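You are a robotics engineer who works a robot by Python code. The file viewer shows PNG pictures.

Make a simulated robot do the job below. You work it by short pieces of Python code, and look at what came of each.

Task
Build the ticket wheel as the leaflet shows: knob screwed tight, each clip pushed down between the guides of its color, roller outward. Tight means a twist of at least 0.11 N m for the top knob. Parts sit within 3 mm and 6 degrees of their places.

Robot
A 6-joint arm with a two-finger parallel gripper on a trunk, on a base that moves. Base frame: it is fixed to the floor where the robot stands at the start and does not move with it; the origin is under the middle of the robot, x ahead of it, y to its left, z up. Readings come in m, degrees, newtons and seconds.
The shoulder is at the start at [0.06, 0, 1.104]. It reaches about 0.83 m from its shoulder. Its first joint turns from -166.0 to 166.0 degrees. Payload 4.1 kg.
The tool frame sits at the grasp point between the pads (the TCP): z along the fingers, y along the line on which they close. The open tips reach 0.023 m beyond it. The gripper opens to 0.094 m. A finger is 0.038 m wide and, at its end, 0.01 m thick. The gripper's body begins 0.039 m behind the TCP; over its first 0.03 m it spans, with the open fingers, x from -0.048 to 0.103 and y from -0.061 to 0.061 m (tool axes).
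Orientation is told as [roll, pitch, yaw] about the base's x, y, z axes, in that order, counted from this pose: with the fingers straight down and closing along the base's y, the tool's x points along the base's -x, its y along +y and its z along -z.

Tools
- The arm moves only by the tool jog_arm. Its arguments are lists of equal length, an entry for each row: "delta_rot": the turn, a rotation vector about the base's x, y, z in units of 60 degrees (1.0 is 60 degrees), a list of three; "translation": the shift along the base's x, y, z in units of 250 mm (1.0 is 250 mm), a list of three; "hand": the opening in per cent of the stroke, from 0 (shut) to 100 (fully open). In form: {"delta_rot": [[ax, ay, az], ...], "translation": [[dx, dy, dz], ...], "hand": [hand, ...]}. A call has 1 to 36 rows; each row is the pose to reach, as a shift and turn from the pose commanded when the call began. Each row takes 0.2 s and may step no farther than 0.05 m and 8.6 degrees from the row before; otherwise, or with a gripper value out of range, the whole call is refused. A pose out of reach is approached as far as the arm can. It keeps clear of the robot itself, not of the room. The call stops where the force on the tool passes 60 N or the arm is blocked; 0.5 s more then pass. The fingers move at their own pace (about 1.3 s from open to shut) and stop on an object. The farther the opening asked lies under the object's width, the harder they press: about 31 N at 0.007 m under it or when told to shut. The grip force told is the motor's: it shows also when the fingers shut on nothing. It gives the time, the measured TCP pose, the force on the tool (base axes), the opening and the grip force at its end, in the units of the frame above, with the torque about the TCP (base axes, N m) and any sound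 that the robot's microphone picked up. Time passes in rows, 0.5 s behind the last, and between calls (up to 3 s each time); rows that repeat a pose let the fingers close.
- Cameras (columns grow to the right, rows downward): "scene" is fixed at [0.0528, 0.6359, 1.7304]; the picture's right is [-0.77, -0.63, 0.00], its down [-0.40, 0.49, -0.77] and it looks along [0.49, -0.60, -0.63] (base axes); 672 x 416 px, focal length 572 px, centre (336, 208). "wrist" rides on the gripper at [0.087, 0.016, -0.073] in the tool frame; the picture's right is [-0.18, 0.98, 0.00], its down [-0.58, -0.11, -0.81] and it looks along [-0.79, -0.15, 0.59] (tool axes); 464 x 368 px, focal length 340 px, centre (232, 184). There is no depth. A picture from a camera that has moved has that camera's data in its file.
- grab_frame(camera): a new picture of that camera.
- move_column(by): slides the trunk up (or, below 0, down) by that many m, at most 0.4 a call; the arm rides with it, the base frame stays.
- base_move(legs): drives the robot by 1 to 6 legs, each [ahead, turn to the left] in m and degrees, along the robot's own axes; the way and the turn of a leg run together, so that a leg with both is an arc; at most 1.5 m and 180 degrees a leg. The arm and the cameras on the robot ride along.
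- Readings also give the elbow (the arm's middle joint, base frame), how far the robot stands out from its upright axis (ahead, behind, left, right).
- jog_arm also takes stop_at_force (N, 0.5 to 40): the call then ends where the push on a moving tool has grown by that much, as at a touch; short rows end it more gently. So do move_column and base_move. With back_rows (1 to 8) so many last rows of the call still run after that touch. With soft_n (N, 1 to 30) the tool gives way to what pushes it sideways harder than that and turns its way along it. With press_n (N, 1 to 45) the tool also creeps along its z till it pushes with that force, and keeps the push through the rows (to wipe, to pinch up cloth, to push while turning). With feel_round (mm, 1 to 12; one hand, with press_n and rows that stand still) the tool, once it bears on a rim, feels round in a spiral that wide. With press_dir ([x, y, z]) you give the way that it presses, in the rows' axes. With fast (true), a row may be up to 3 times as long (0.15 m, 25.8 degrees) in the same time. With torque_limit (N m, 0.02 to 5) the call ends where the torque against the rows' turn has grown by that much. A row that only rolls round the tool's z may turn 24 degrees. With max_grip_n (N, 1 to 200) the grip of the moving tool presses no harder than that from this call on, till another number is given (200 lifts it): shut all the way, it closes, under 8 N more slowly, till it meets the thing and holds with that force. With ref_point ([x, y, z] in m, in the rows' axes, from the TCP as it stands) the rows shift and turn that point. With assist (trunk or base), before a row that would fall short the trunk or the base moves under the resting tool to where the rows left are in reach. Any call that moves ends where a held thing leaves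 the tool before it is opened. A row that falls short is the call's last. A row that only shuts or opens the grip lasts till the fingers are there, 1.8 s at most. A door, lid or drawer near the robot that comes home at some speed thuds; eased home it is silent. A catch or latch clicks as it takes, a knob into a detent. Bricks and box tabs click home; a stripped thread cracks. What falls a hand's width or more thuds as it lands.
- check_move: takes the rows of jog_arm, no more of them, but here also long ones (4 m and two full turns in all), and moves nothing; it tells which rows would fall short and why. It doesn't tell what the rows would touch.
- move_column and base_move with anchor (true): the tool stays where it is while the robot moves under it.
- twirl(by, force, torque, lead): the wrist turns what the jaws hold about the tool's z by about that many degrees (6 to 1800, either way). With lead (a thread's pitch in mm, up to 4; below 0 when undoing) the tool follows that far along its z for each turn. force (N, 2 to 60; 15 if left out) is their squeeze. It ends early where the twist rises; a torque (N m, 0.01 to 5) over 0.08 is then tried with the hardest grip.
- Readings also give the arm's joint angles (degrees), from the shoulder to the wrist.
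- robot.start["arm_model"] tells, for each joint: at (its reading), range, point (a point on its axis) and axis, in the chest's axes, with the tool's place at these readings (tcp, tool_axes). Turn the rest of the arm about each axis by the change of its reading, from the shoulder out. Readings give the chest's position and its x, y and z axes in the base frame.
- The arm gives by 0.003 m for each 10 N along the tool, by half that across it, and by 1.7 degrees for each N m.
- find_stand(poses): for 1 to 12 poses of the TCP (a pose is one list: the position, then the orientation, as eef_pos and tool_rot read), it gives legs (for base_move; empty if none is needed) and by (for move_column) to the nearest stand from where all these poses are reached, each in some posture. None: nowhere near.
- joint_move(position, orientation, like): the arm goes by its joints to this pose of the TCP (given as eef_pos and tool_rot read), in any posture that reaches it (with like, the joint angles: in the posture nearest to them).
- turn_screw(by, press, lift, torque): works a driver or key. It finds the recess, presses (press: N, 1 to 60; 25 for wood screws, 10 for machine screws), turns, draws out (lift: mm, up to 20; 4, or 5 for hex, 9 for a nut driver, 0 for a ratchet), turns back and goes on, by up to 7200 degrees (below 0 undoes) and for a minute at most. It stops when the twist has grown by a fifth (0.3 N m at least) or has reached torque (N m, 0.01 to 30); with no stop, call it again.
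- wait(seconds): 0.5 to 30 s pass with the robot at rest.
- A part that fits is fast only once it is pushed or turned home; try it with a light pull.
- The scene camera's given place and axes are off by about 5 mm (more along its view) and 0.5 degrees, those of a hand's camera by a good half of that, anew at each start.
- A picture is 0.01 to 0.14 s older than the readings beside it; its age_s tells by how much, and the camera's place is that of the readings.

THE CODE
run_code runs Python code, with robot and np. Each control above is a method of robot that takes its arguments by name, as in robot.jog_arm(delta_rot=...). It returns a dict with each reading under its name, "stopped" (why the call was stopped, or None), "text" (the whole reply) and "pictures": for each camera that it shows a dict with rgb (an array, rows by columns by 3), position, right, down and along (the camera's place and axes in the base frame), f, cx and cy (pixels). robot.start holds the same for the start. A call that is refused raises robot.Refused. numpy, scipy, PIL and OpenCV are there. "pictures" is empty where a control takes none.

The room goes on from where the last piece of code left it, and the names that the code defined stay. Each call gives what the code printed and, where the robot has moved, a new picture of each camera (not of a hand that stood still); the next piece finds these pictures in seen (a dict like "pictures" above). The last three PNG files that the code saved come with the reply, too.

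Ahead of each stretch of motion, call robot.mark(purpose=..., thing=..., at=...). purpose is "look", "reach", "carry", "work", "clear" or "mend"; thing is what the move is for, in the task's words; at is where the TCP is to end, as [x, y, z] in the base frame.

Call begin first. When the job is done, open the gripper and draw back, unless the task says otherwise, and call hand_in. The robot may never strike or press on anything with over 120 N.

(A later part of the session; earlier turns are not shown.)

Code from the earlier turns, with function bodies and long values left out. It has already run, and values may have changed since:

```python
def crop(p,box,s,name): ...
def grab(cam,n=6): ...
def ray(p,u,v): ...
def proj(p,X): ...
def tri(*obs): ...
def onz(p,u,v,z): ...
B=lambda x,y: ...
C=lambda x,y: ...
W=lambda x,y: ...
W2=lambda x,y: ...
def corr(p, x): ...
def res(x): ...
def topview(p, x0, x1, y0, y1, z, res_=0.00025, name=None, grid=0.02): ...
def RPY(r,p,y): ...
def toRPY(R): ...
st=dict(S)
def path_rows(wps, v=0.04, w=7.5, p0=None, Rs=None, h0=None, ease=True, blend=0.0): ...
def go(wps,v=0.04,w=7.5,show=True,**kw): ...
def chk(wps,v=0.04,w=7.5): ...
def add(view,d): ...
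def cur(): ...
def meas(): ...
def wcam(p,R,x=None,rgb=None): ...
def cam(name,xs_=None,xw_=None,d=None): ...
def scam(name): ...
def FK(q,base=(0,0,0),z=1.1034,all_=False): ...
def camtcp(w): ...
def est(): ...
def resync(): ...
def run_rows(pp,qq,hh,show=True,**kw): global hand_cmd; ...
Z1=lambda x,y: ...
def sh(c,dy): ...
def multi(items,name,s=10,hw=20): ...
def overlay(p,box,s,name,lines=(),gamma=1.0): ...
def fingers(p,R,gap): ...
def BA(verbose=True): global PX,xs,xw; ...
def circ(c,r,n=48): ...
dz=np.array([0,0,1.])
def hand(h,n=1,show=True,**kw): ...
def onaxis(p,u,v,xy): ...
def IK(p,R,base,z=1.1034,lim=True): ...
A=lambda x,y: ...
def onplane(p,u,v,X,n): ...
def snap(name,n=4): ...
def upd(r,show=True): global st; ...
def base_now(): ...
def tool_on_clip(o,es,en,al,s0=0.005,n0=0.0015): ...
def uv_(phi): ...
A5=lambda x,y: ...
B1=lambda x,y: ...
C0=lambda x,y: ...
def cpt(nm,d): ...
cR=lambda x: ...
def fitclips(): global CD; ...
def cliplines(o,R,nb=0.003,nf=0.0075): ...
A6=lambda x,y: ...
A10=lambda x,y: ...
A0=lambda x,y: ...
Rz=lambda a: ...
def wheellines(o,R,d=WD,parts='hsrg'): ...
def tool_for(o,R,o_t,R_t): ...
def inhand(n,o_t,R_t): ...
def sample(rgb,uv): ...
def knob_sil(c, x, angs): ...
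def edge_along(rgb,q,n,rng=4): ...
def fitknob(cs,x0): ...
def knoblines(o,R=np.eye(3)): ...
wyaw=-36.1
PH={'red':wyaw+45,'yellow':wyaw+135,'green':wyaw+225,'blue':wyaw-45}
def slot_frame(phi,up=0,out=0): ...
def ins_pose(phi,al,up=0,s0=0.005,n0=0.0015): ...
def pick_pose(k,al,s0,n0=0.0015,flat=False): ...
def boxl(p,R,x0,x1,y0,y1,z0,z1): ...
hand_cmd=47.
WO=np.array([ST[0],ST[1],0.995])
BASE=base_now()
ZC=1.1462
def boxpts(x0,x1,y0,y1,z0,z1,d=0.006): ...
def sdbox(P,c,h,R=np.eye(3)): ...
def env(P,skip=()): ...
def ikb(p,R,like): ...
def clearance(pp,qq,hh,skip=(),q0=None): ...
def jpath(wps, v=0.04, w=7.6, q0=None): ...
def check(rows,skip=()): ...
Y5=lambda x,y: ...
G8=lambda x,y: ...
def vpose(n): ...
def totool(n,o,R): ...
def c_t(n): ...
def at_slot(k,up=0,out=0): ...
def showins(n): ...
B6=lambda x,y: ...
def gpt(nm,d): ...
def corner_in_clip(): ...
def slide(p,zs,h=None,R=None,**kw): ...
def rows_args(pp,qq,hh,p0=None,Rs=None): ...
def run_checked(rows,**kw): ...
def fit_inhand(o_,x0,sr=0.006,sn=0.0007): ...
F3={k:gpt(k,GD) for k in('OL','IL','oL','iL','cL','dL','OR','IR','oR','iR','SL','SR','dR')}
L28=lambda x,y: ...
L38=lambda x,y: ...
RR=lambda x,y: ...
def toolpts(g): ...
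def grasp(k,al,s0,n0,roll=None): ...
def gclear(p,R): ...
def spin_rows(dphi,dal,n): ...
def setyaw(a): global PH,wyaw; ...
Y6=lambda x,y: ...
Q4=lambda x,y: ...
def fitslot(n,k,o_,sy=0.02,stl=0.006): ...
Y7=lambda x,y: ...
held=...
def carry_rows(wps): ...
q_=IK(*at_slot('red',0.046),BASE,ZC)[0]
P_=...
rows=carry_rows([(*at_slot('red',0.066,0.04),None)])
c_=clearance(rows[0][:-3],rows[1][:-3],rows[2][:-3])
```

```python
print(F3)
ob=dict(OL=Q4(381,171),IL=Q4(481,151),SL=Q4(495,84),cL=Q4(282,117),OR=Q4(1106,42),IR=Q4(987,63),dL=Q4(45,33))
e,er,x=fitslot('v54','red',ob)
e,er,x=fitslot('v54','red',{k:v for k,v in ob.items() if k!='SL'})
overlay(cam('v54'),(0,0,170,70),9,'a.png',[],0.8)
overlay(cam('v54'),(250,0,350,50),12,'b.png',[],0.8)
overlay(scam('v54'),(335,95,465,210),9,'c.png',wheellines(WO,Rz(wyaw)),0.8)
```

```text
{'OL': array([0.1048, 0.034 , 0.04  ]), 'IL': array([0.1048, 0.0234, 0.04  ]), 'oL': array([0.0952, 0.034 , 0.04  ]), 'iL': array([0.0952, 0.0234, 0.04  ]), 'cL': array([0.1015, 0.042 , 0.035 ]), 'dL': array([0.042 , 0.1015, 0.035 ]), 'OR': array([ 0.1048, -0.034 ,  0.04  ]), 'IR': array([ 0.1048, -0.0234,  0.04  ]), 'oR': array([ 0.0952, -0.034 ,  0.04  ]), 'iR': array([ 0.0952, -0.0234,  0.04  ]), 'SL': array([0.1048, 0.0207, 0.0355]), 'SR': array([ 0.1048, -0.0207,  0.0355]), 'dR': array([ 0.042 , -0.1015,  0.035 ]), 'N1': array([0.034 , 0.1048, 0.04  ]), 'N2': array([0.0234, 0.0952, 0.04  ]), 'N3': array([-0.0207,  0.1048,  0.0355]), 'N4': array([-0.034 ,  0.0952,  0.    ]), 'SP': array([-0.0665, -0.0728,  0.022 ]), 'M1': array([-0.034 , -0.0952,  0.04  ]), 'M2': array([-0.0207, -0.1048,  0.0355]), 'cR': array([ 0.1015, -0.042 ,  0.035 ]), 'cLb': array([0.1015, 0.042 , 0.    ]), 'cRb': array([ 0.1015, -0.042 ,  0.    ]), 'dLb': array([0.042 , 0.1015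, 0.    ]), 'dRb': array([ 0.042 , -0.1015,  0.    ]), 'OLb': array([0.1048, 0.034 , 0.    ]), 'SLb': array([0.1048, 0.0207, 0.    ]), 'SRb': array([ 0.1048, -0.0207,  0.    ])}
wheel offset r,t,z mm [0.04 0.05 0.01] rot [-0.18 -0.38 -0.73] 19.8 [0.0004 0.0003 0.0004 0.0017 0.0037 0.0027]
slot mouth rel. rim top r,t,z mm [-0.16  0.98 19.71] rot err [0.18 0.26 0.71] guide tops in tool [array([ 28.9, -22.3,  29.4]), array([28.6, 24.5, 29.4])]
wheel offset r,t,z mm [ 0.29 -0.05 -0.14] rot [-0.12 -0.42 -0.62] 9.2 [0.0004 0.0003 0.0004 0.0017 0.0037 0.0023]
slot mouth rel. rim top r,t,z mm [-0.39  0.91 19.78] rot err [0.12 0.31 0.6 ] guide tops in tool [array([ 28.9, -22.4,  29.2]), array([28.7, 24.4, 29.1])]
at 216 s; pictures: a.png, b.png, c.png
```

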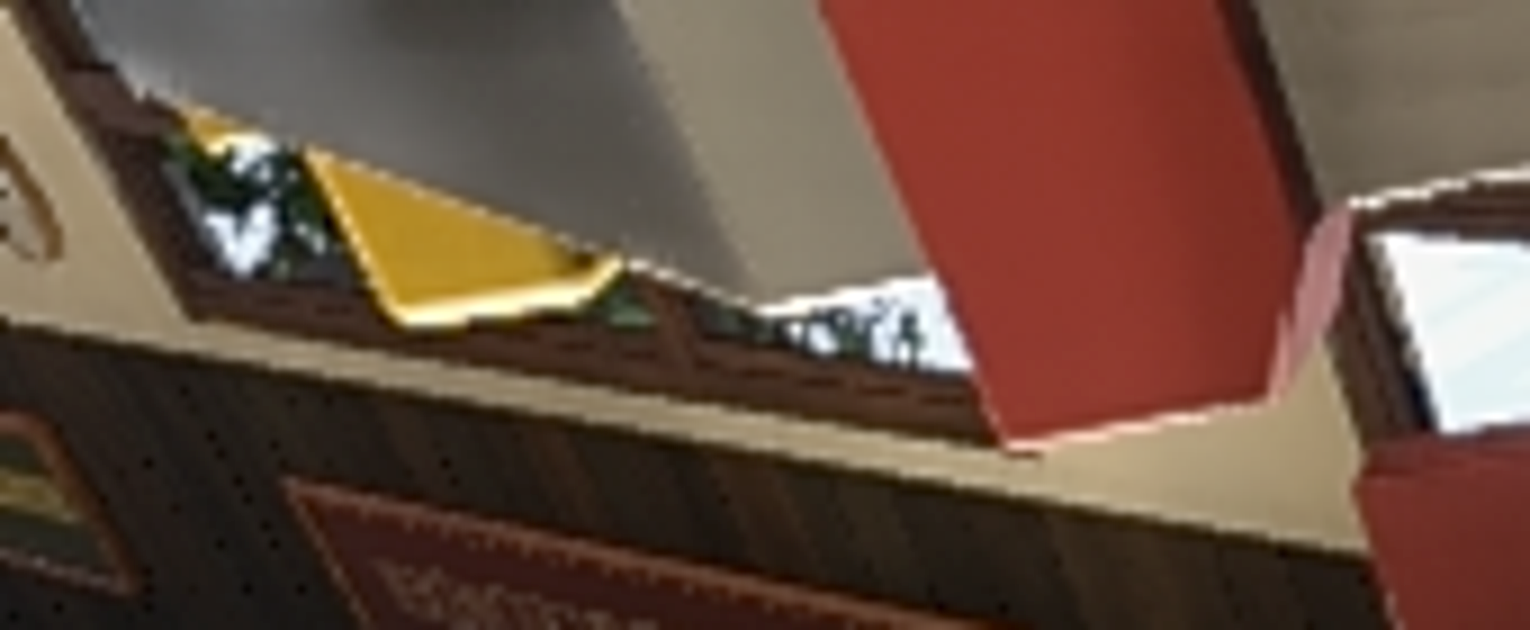

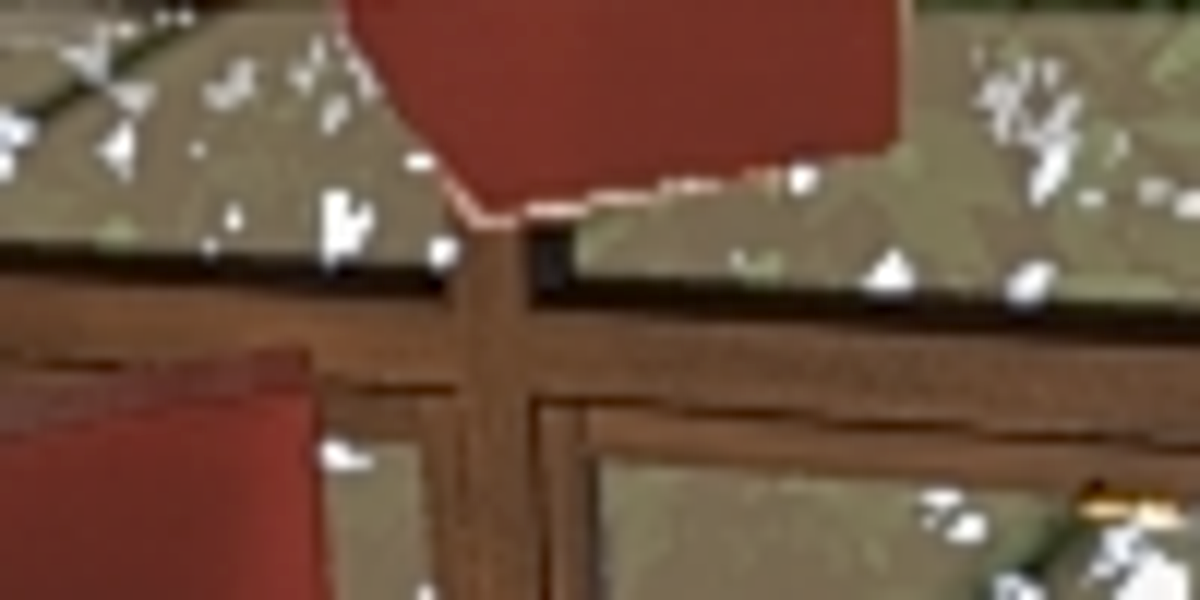

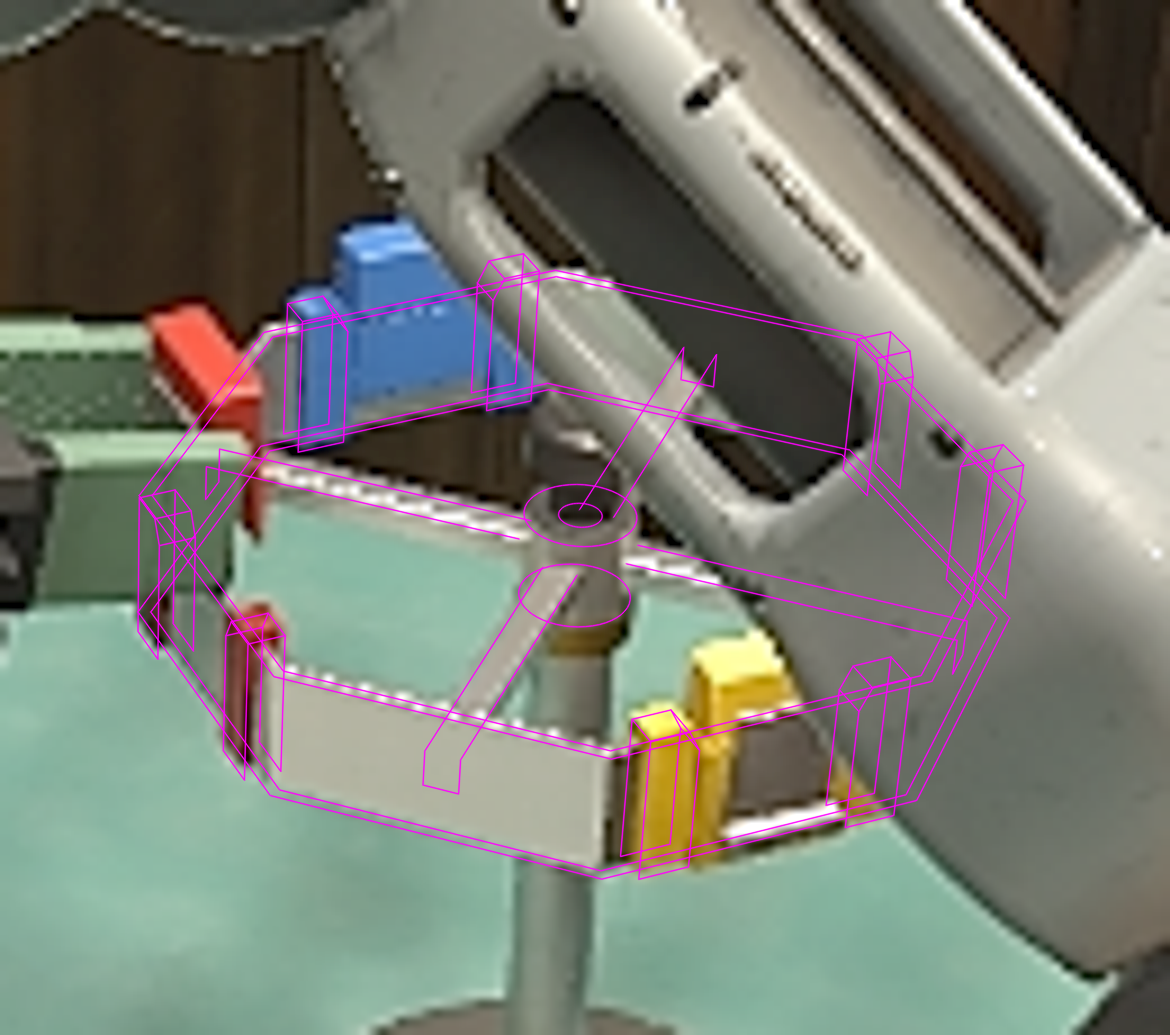

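```python
e=np.array([-0.0003,0.00095,0.0197])
p0,R0=cur()
mouth=p0+R0@(held[0]+held[1]@[0.044,0,0.00525])
Rn=Rz(-0.6)@R0
p=mouth-Rz(PH['red'])@[e[0],e[1],0]-Rn@(held[0]+held[1]@[0.044,0,0.00525])
D=0.031
robot.mark(purpose='work',thing='red clip',at=(p-D*dz).tolist())
r=slide(p,-np.r_[0.001,0.004,0.008,0.012,0.016,0.019,0.022,0.025,0.028,D],R=Rn,stop_at_force=3.5)
setyaw(wyaw-0.6);print(PH)
V=snap('v55');showins('v55')
```

```text
{'stopped': None, 'time_s': 218.4, 'eef_pos': [0.7022, -0.1726, 1.0392], 'tool_rot': [-0.8, -78.4, -119.6], 'ft_force': [0.3, -0.1, -0.7], 'moment': [0.02, -0.01, 0.04], 'finger_gap': 0.0393, 'grip_force': 31.5, 'joint angles': [20.6, 47.7, 0.0, 97.3, -53.7, 99.5, 151.7], 'chest position': [0.2599, -0.0944, 1.1462]}
cmd [ 0.7025 -0.1724  1.0392] [-0.   0.  -0.6] est-cmd mm [-0.5 -0.7 -0.1] [-17.13  -9.84 -20.93]
{'red': 60.2, 'yellow': 150.2, 'green': 240.2, 'blue': -29.8}
at 218 s; pictures: scene, wrist, a.png, b.png, c.png
```

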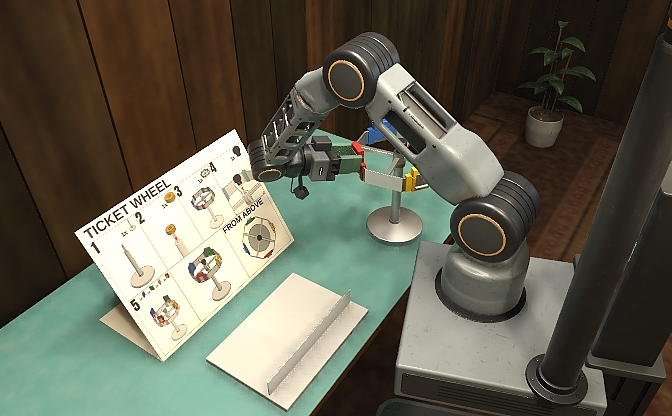

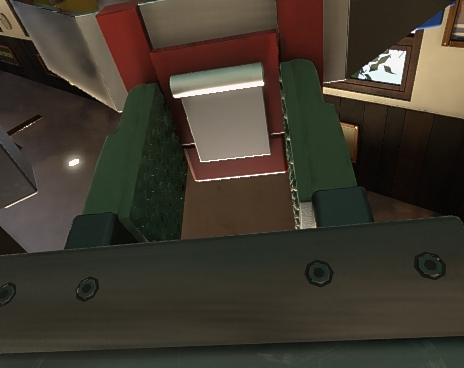

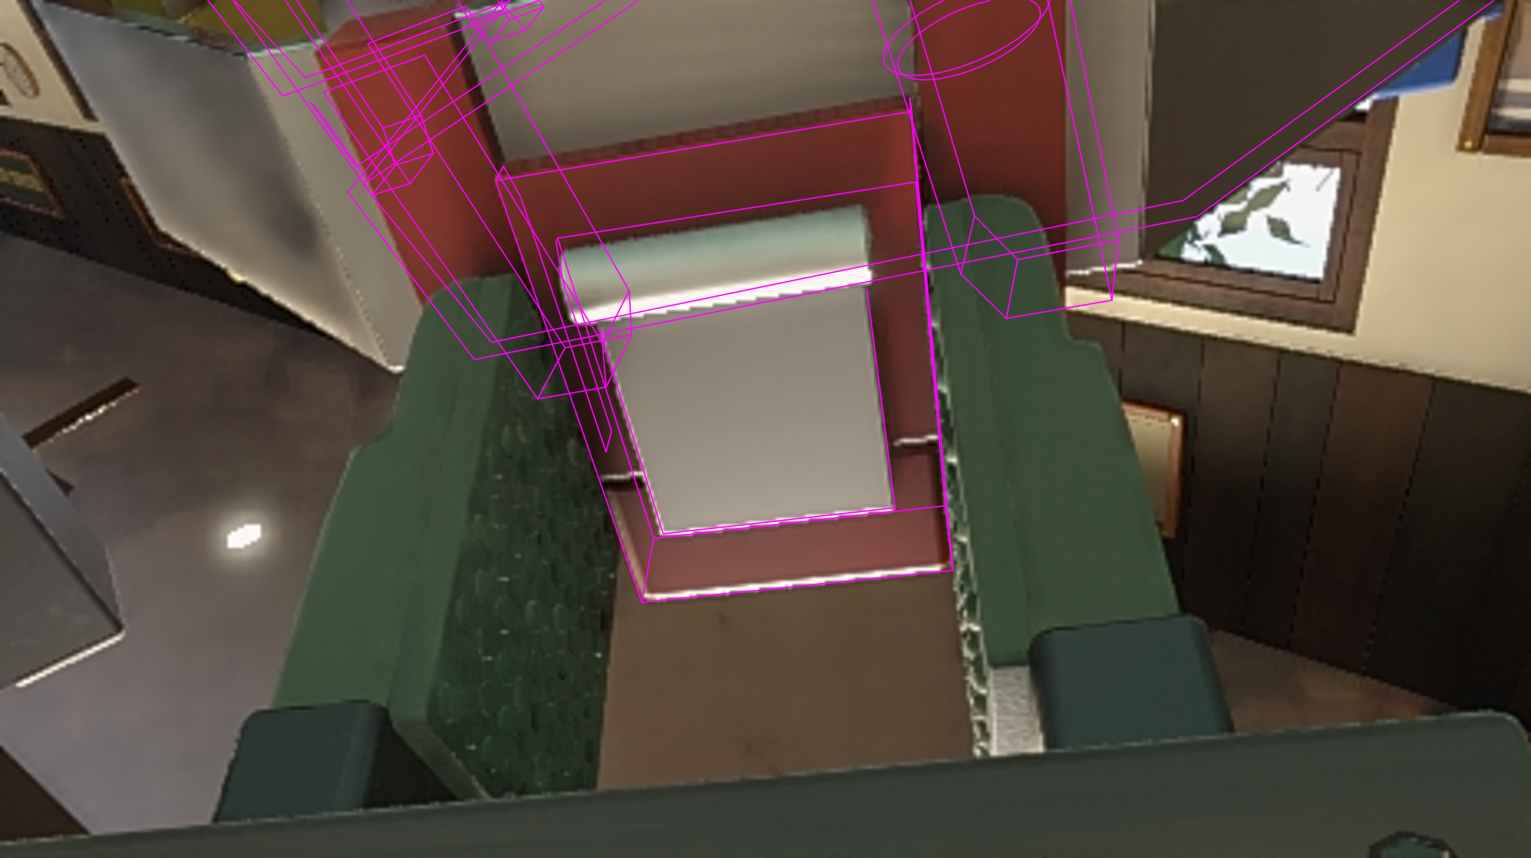

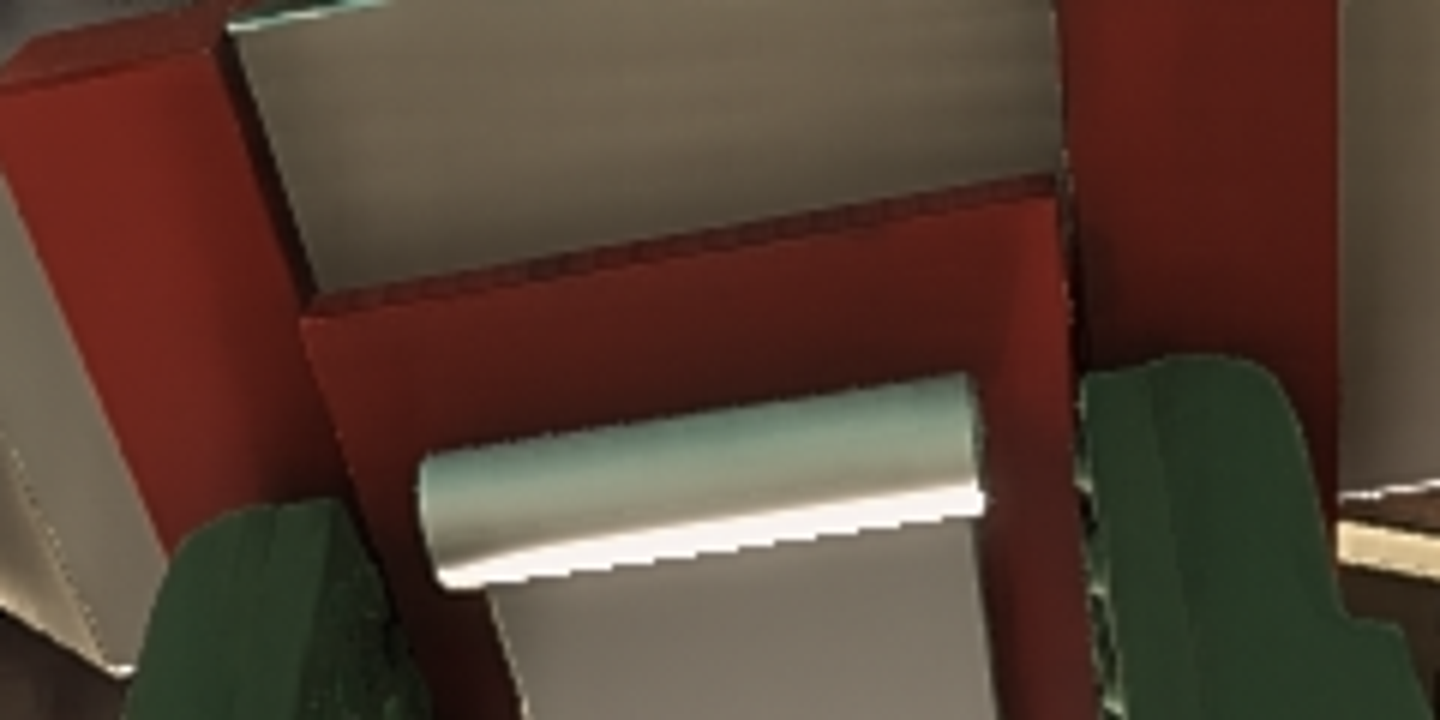

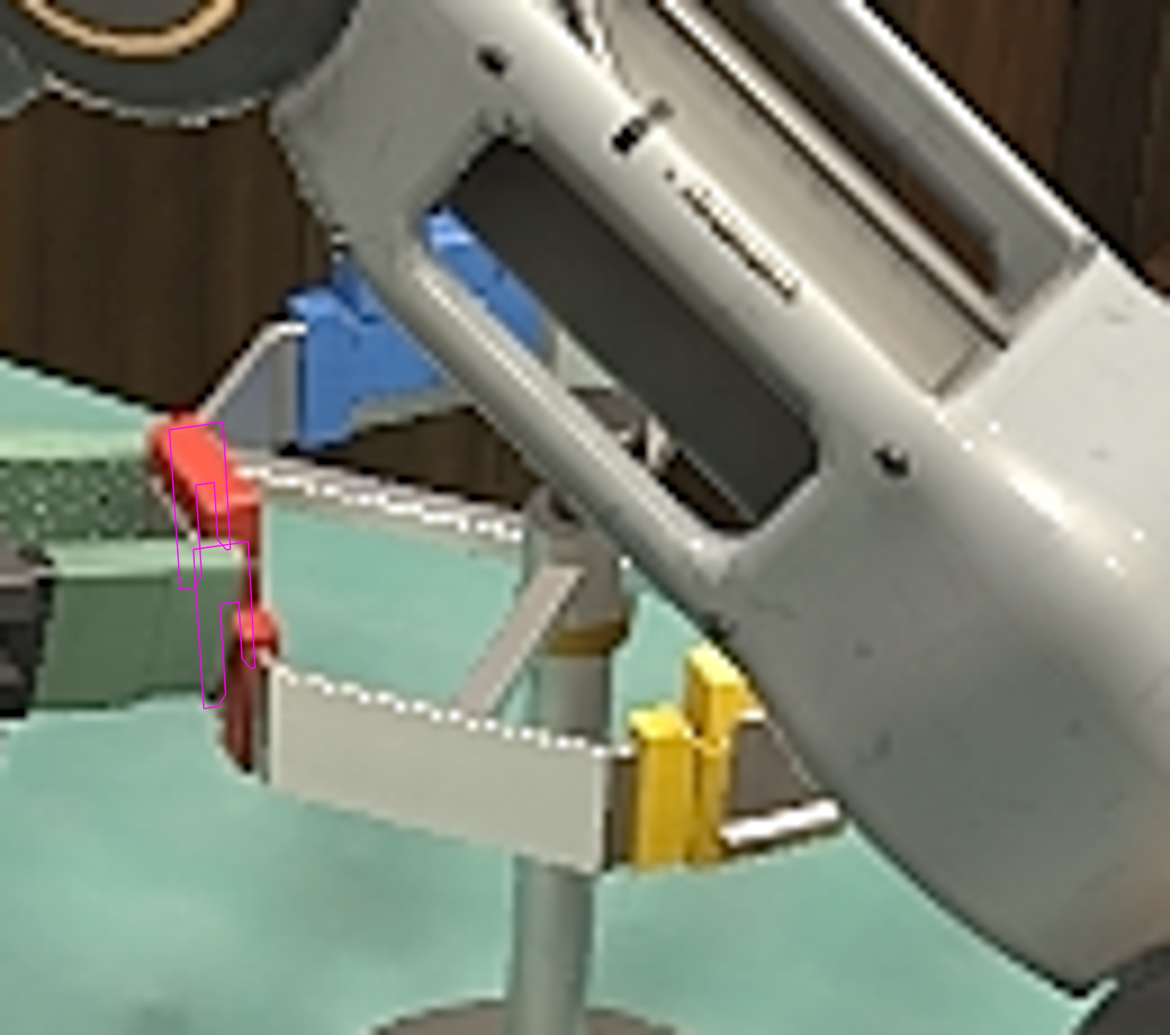

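```python
R0=np.diag([-1.,1,-1])
import types
used={}
def names(co):
    s=set(co.co_names)
    for c in co.co_consts:
        if isinstance(c,types.CodeType): s|=names(c)
    return s
for k_,f_ in list(globals().items()):
    if isinstance(f_,types.FunctionType) and f_.__globals__ is globals():
        for nm in names(f_.__code__)&{'R0','p0','D','e','x','n_','h','o','hh','ob','Rc','R2','o2','q_','P_','c_','Rn','mouth','V','obs','p','R','r','rows','gp','gR','er','i','f','names','used'}:
            used.setdefault(nm,[]).append(k_)
print(used)
print(est(),cur())
```

```text
{'R0': ['RPY', 'toRPY'], 'obs': ['add', 'BA'], 'x': ['BA', 'fitclips', 'fitknob', 'fit_inhand', 'fitslot'], 'names': ['names']}
(array([ 0.702 , -0.1731,  1.0391]), array([[ 0.0986,  0.8627, -0.4959],
       [ 0.1716, -0.5056, -0.8455],
       [-0.9802, -0.0017, -0.1979]])) (array([ 0.7025, -0.1724,  1.0392]), array([[ 0.0958,  0.8624, -0.497 ],
       [ 0.168 , -0.5062, -0.8459],
       [-0.9811, -0.0025, -0.1934]]))
at 218 s; pictures: none, as the robot has not moved
```

```python
V=snap('v55')
r=hand(47)
V=snap('v56')
overlay(cam('v56'),(0,0,464,260),3.3,'a.png',wheellines(WO,Rz(wyaw))+cliplines(*slot_frame(PH['red'])),0.8)
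crop(V['w'],(100,0,340,120),6,'b.png');crop(V['s'],(335,95,465,210),9,'c.png')
```

```text
{'stopped': None, 'time_s': 219.2, 'eef_pos': [0.7023, -0.1725, 1.0392], 'tool_rot': [-0.8, -78.4, -119.6], 'ft_force': [-0.4, 0.1, -0.4], 'mean force': [0.03, -0.3, 0.05], 'moment': [0.0, 0.0, -0.02], 'finger_gap': 0.044, 'grip_force': 0.1, 'joint angles': [20.6, 47.7, 0.0, 97.3, -53.7, 99.5, 151.7], 'chest position': [0.2598, -0.0943, 1.1462]}
cmd [ 0.7025 -0.1724  1.0392] [  -0.73  -78.85 -119.7 ] est-cmd mm [-0.4 -0.6 -0.1] [ 0.21 -0.18  0.05]
at 219 s; pictures: scene, wrist, a.png, b.png, c.png
```

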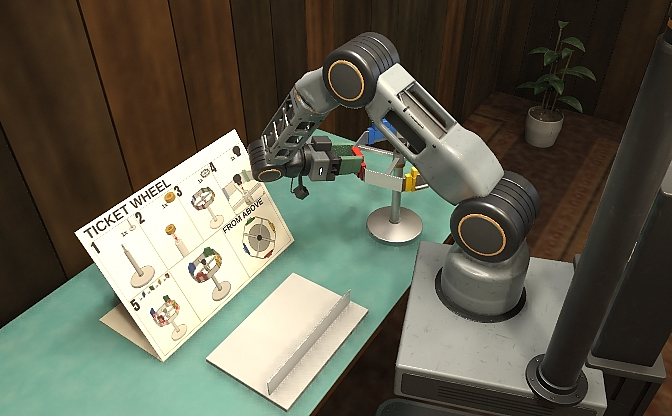

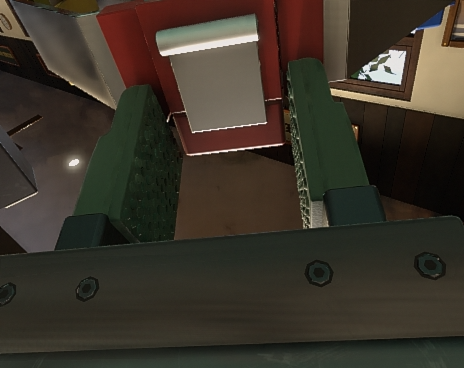

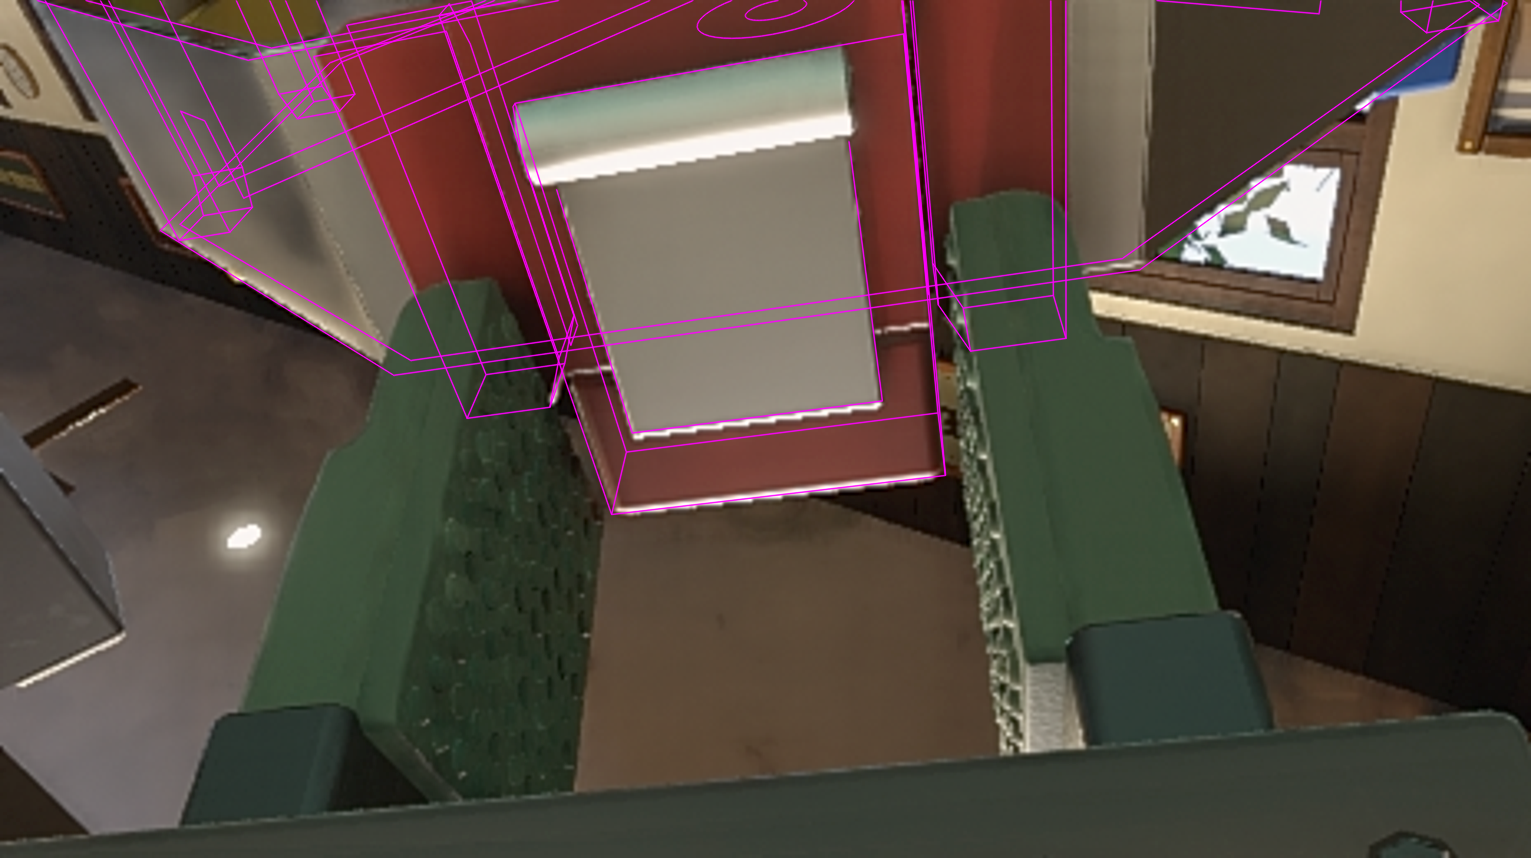

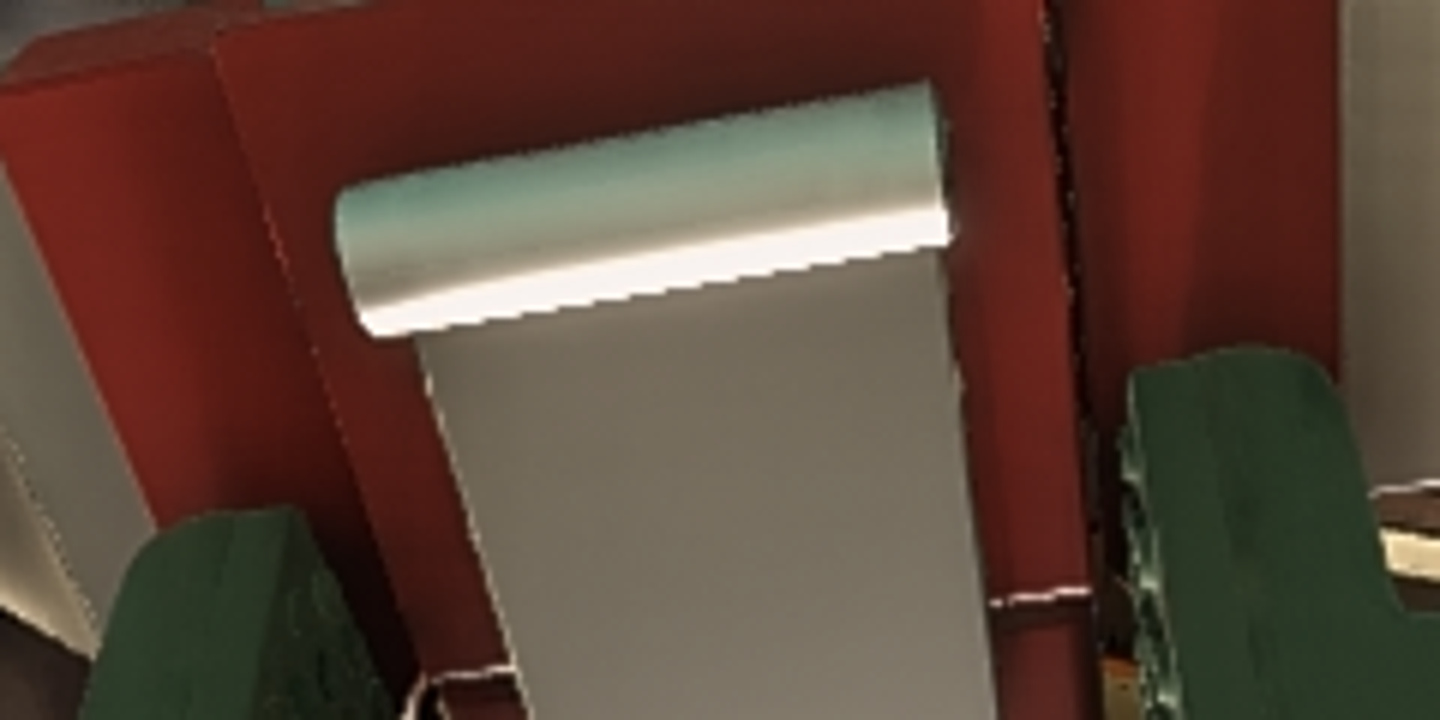

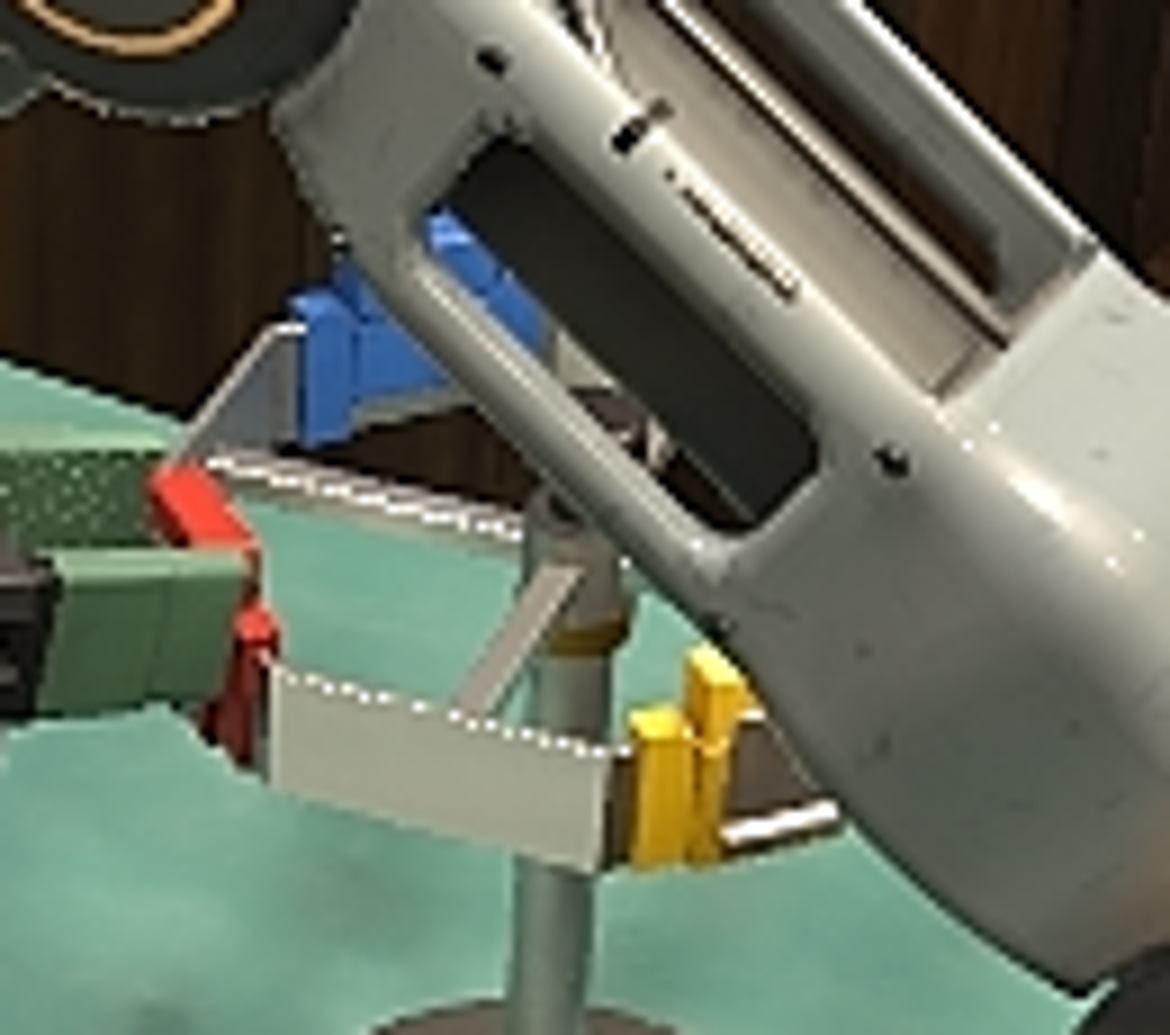

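```python
held=None
pe,Re=ins_pose(PH['red'],35,0,s0=0.001,n0=0.004)
robot.mark(purpose='work',thing='red clip',at=(pe-0.005*dz).tolist())
r=go([(*ins_pose(PH['red'],22,0,s0=0.0,n0=0.0068),47),(pe,Re,47)],v=0.015,w=6)
assert not r['stopped'] and np.linalg.norm(st['ft_force'])<3
V=snap('v57')
r=hand(30)
assert 0.036<st['finger_gap']<0.041
r=slide(pe,-np.r_[.002,.004,.005,.006],stop_at_force=5)
V=snap('v58')
overlay(cam('v57'),(0,0,464,260),3.3,'a.png',wheellines(WO,Rz(wyaw))+cliplines(*slot_frame(PH['red'])),0.8)
overlay(cam('v58'),(0,0,464,260),3.3,'b.png',[],0.8);crop(V['s'],(335,95,465,210),9,'c.png')
```

```text
{'stopped': None, 'time_s': 220.7, 'eef_pos': [0.7027, -0.172, 1.0459], 'tool_rot': [-0.5, -54.6, -119.5], 'ft_force': [-0.6, -0.2, 0.1], 'moment': [0.02, 0.0, 0.02], 'finger_gap': 0.044, 'grip_force': 0.2, 'joint angles': [23.4, 35.8, 0.0, 103.1, -44.0, 81.5, 145.7], 'chest position': [0.2599, -0.0943, 1.1462]}
cmd [ 0.7024 -0.1723  1.0456] [   0.   -55.  -119.8] est-cmd mm [0.5 0.2 0.4] [ 0.35  0.03 -0.06]
{'stopped': None, 'time_s': 221.4, 'eef_pos': [0.7025, -0.1721, 1.0459], 'tool_rot': [-0.4, -54.6, -119.4], 'ft_force': [0.1, -0.1, 0.0], 'mean force': [-0.03, -0.02, 0.12], 'moment': [-0.04, -0.04, 0.02], 'finger_gap': 0.039, 'grip_force': 30.9, 'joint angles': [23.4, 35.8, 0.0, 103.1, -44.0, 81.4, 145.7], 'chest position': [0.2598, -0.0944, 1.1462]}
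cmd [ 0.7024 -0.1723  1.0456] [   0.   -55.  -119.8] est-cmd mm [0.3 0.1 0.4] [ 0.36  0.01 -0.01]
{'stopped': None, 'time_s': 222.4, 'eef_pos': [0.7014, -0.1724, 1.0401], 'tool_rot': [-0.3, -54.8, -119.6], 'ft_force': [-0.5, -0.3, 2.6], 'moment': [-0.1, 0.03, -0.02], 'finger_gap': 0.039, 'grip_force': 31.0, 'joint angles': [23.4, 36.5, 0.0, 103.0, -44.1, 81.2, 146.2], 'chest position': [0.2596, -0.0944, 1.1462]}
cmd [ 0.7024 -0.1723  1.0396] [   0.   -55.  -119.8] est-cmd mm [ 0.1 -0.4  1. ] [ 0.16  0.09 -0.06]
at 222 s; pictures: scene, wrist, a.png, b.png, c.png
```

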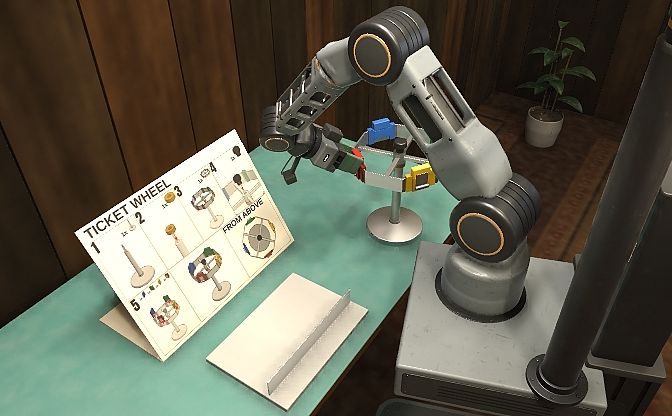

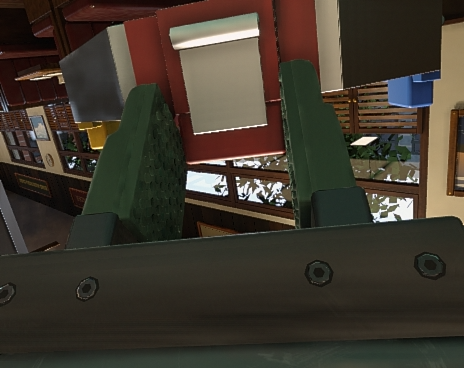

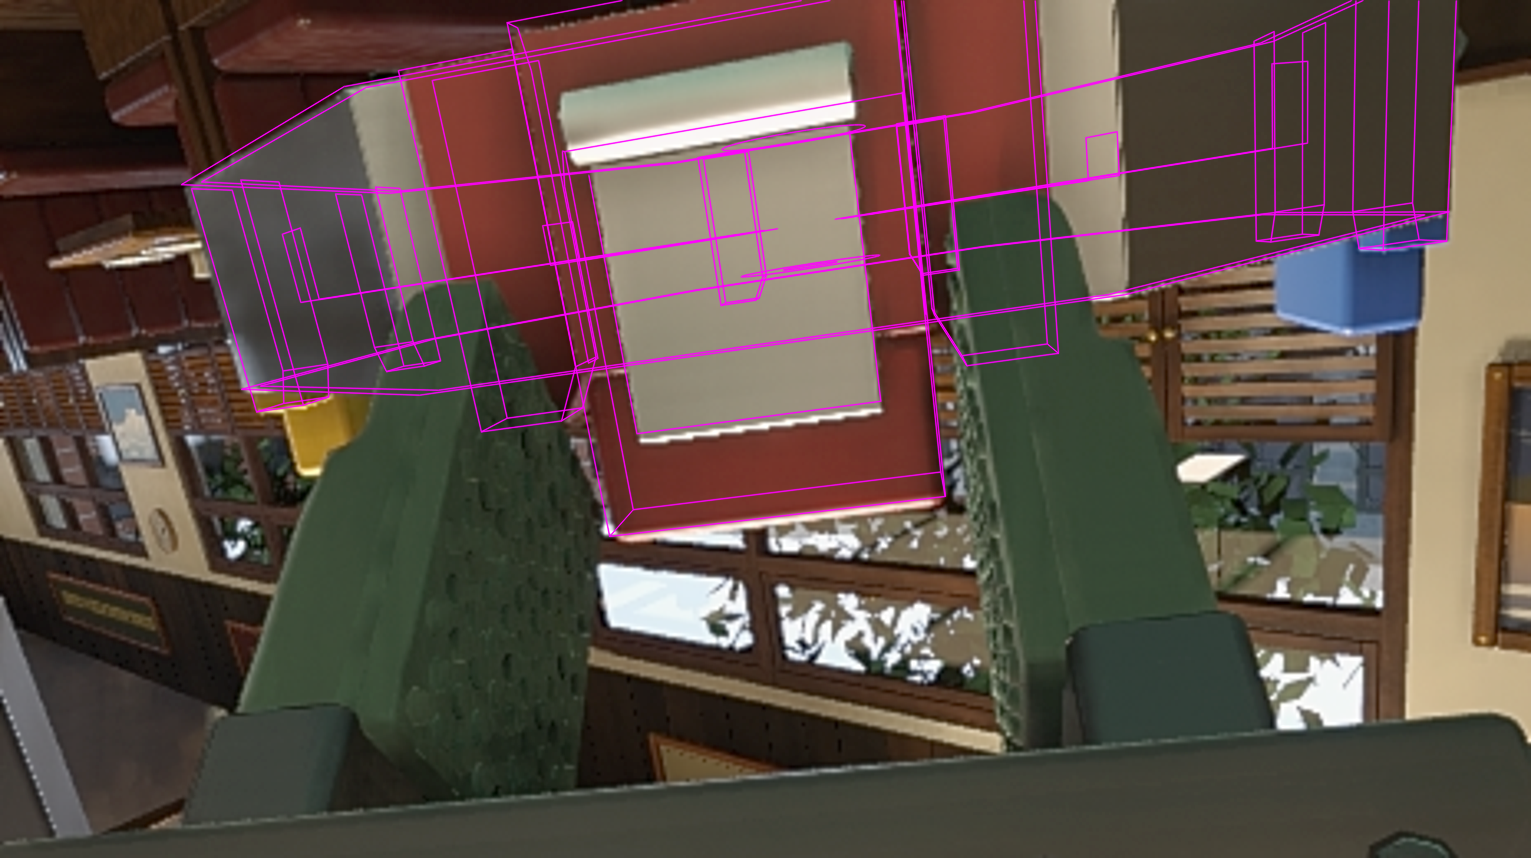

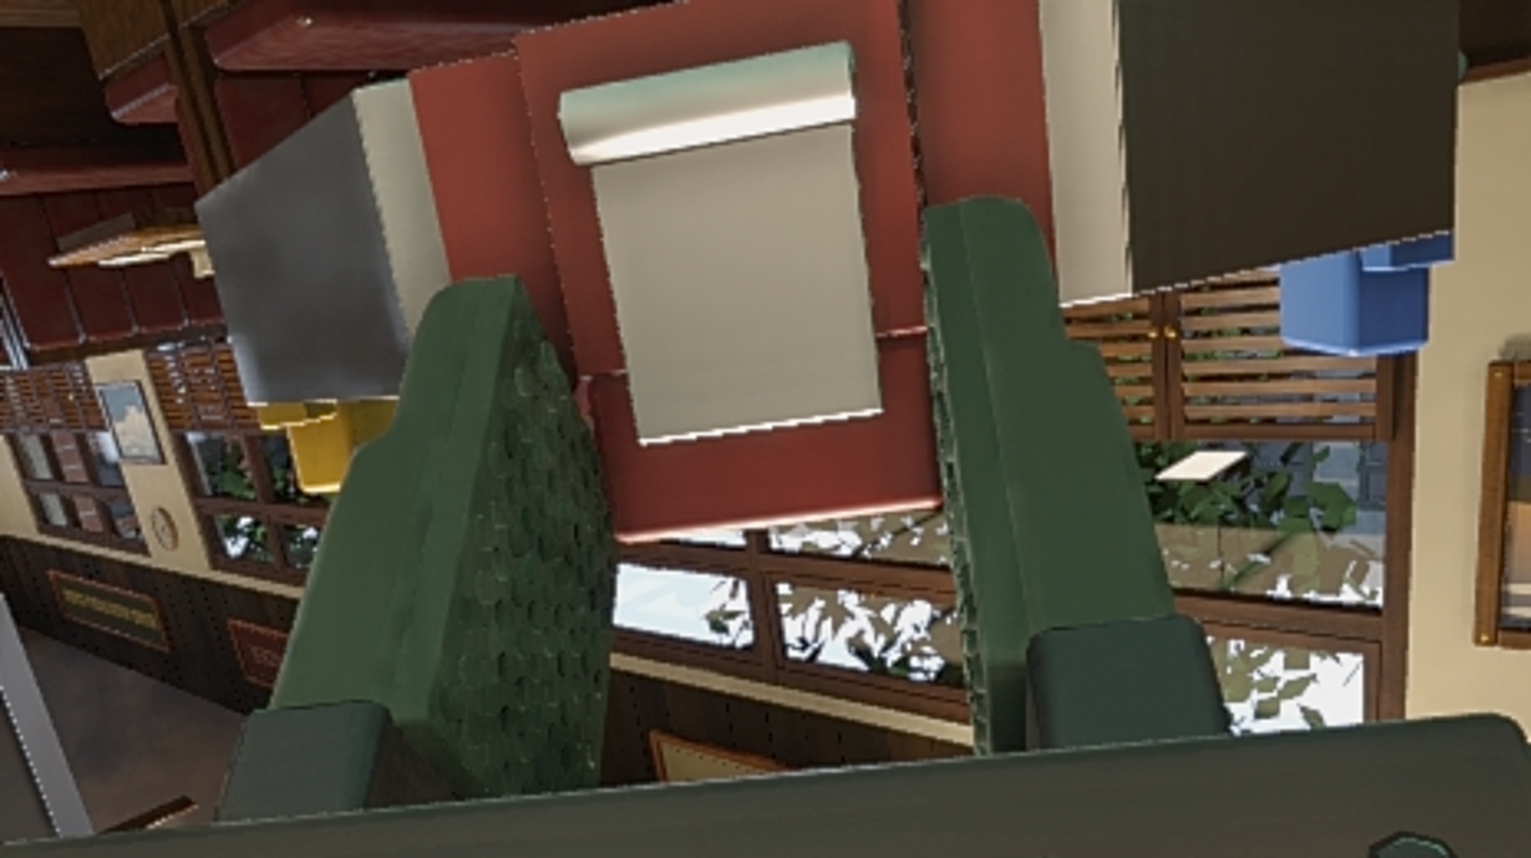

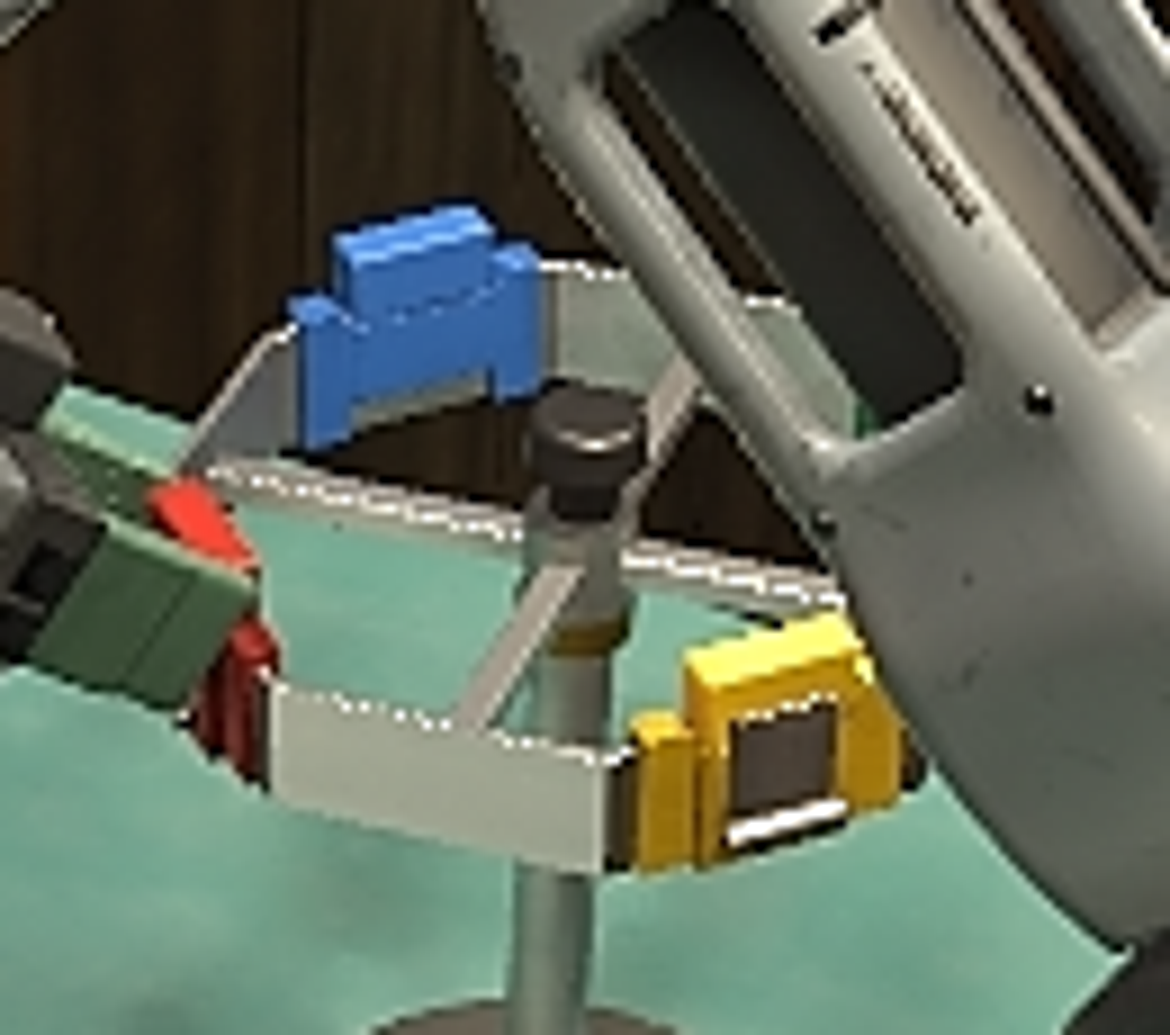

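```python
r=slide(pe,-np.r_[.0067,.0074,.008],stop_at_force=3)
print(r['text'][:300])
V=snap('v59')
overlay(cam('v59'),(0,0,464,260),3.3,'b.png',[],0.8);crop(V['s'],(335,95,465,255),7,'c.png')
```

```text
{'stopped': "stopped in row 2: the force on the tool changed by as much as was asked; the commanded pose now lies on the row's line, as far along as the tool got", 'time_s': 223.4, 'eef_pos': [0.7013, -0.1723, 1.0399], 'tool_rot': [-0.2, -54.9, -119.6], 'ft_force': [-0.7, -0.1, 1.0], 'moment': [-0.06, 0.02, 0.01], 'finger_gap': 0.039, 'grip_force': 31.0, 'joint angles': [23.3, 36.5, 0.0, 103.1, -44.2, 81.3, 146.3], 'chest position': [0.2597, -0.0944, 1.1462]}

resync [ 0.7022 -0.1725  1.041 ] [  -0.1354  -55.0304 -119.6591]
cmd [ 0.7022 -0.1725  1.041 ] [  -0.14  -55.03 -119.66] est-cmd mm [0. 0. 0.] [0. 0. 0.]
time_s: 223.4
eef_pos: [0.7013, -0.1723, 1.0399]
tool_rot: [-0.2, -54.9, -119.6]
ft_force: [-0.7, -0.1, 1.0]
moment: [-0.06, 0.02, 0.01]
finger_gap: 0.039
grip_force: 31.0
joint angles: [23.3, 36.5, 0.0, 103.1, -44.2, 81.3, 146.3]
elbow: [0.5287, -0.0592, 1.3759]
joints allow a turn about the tool's
at 223 s; pictures: scene, wrist, b.png, c.png
```

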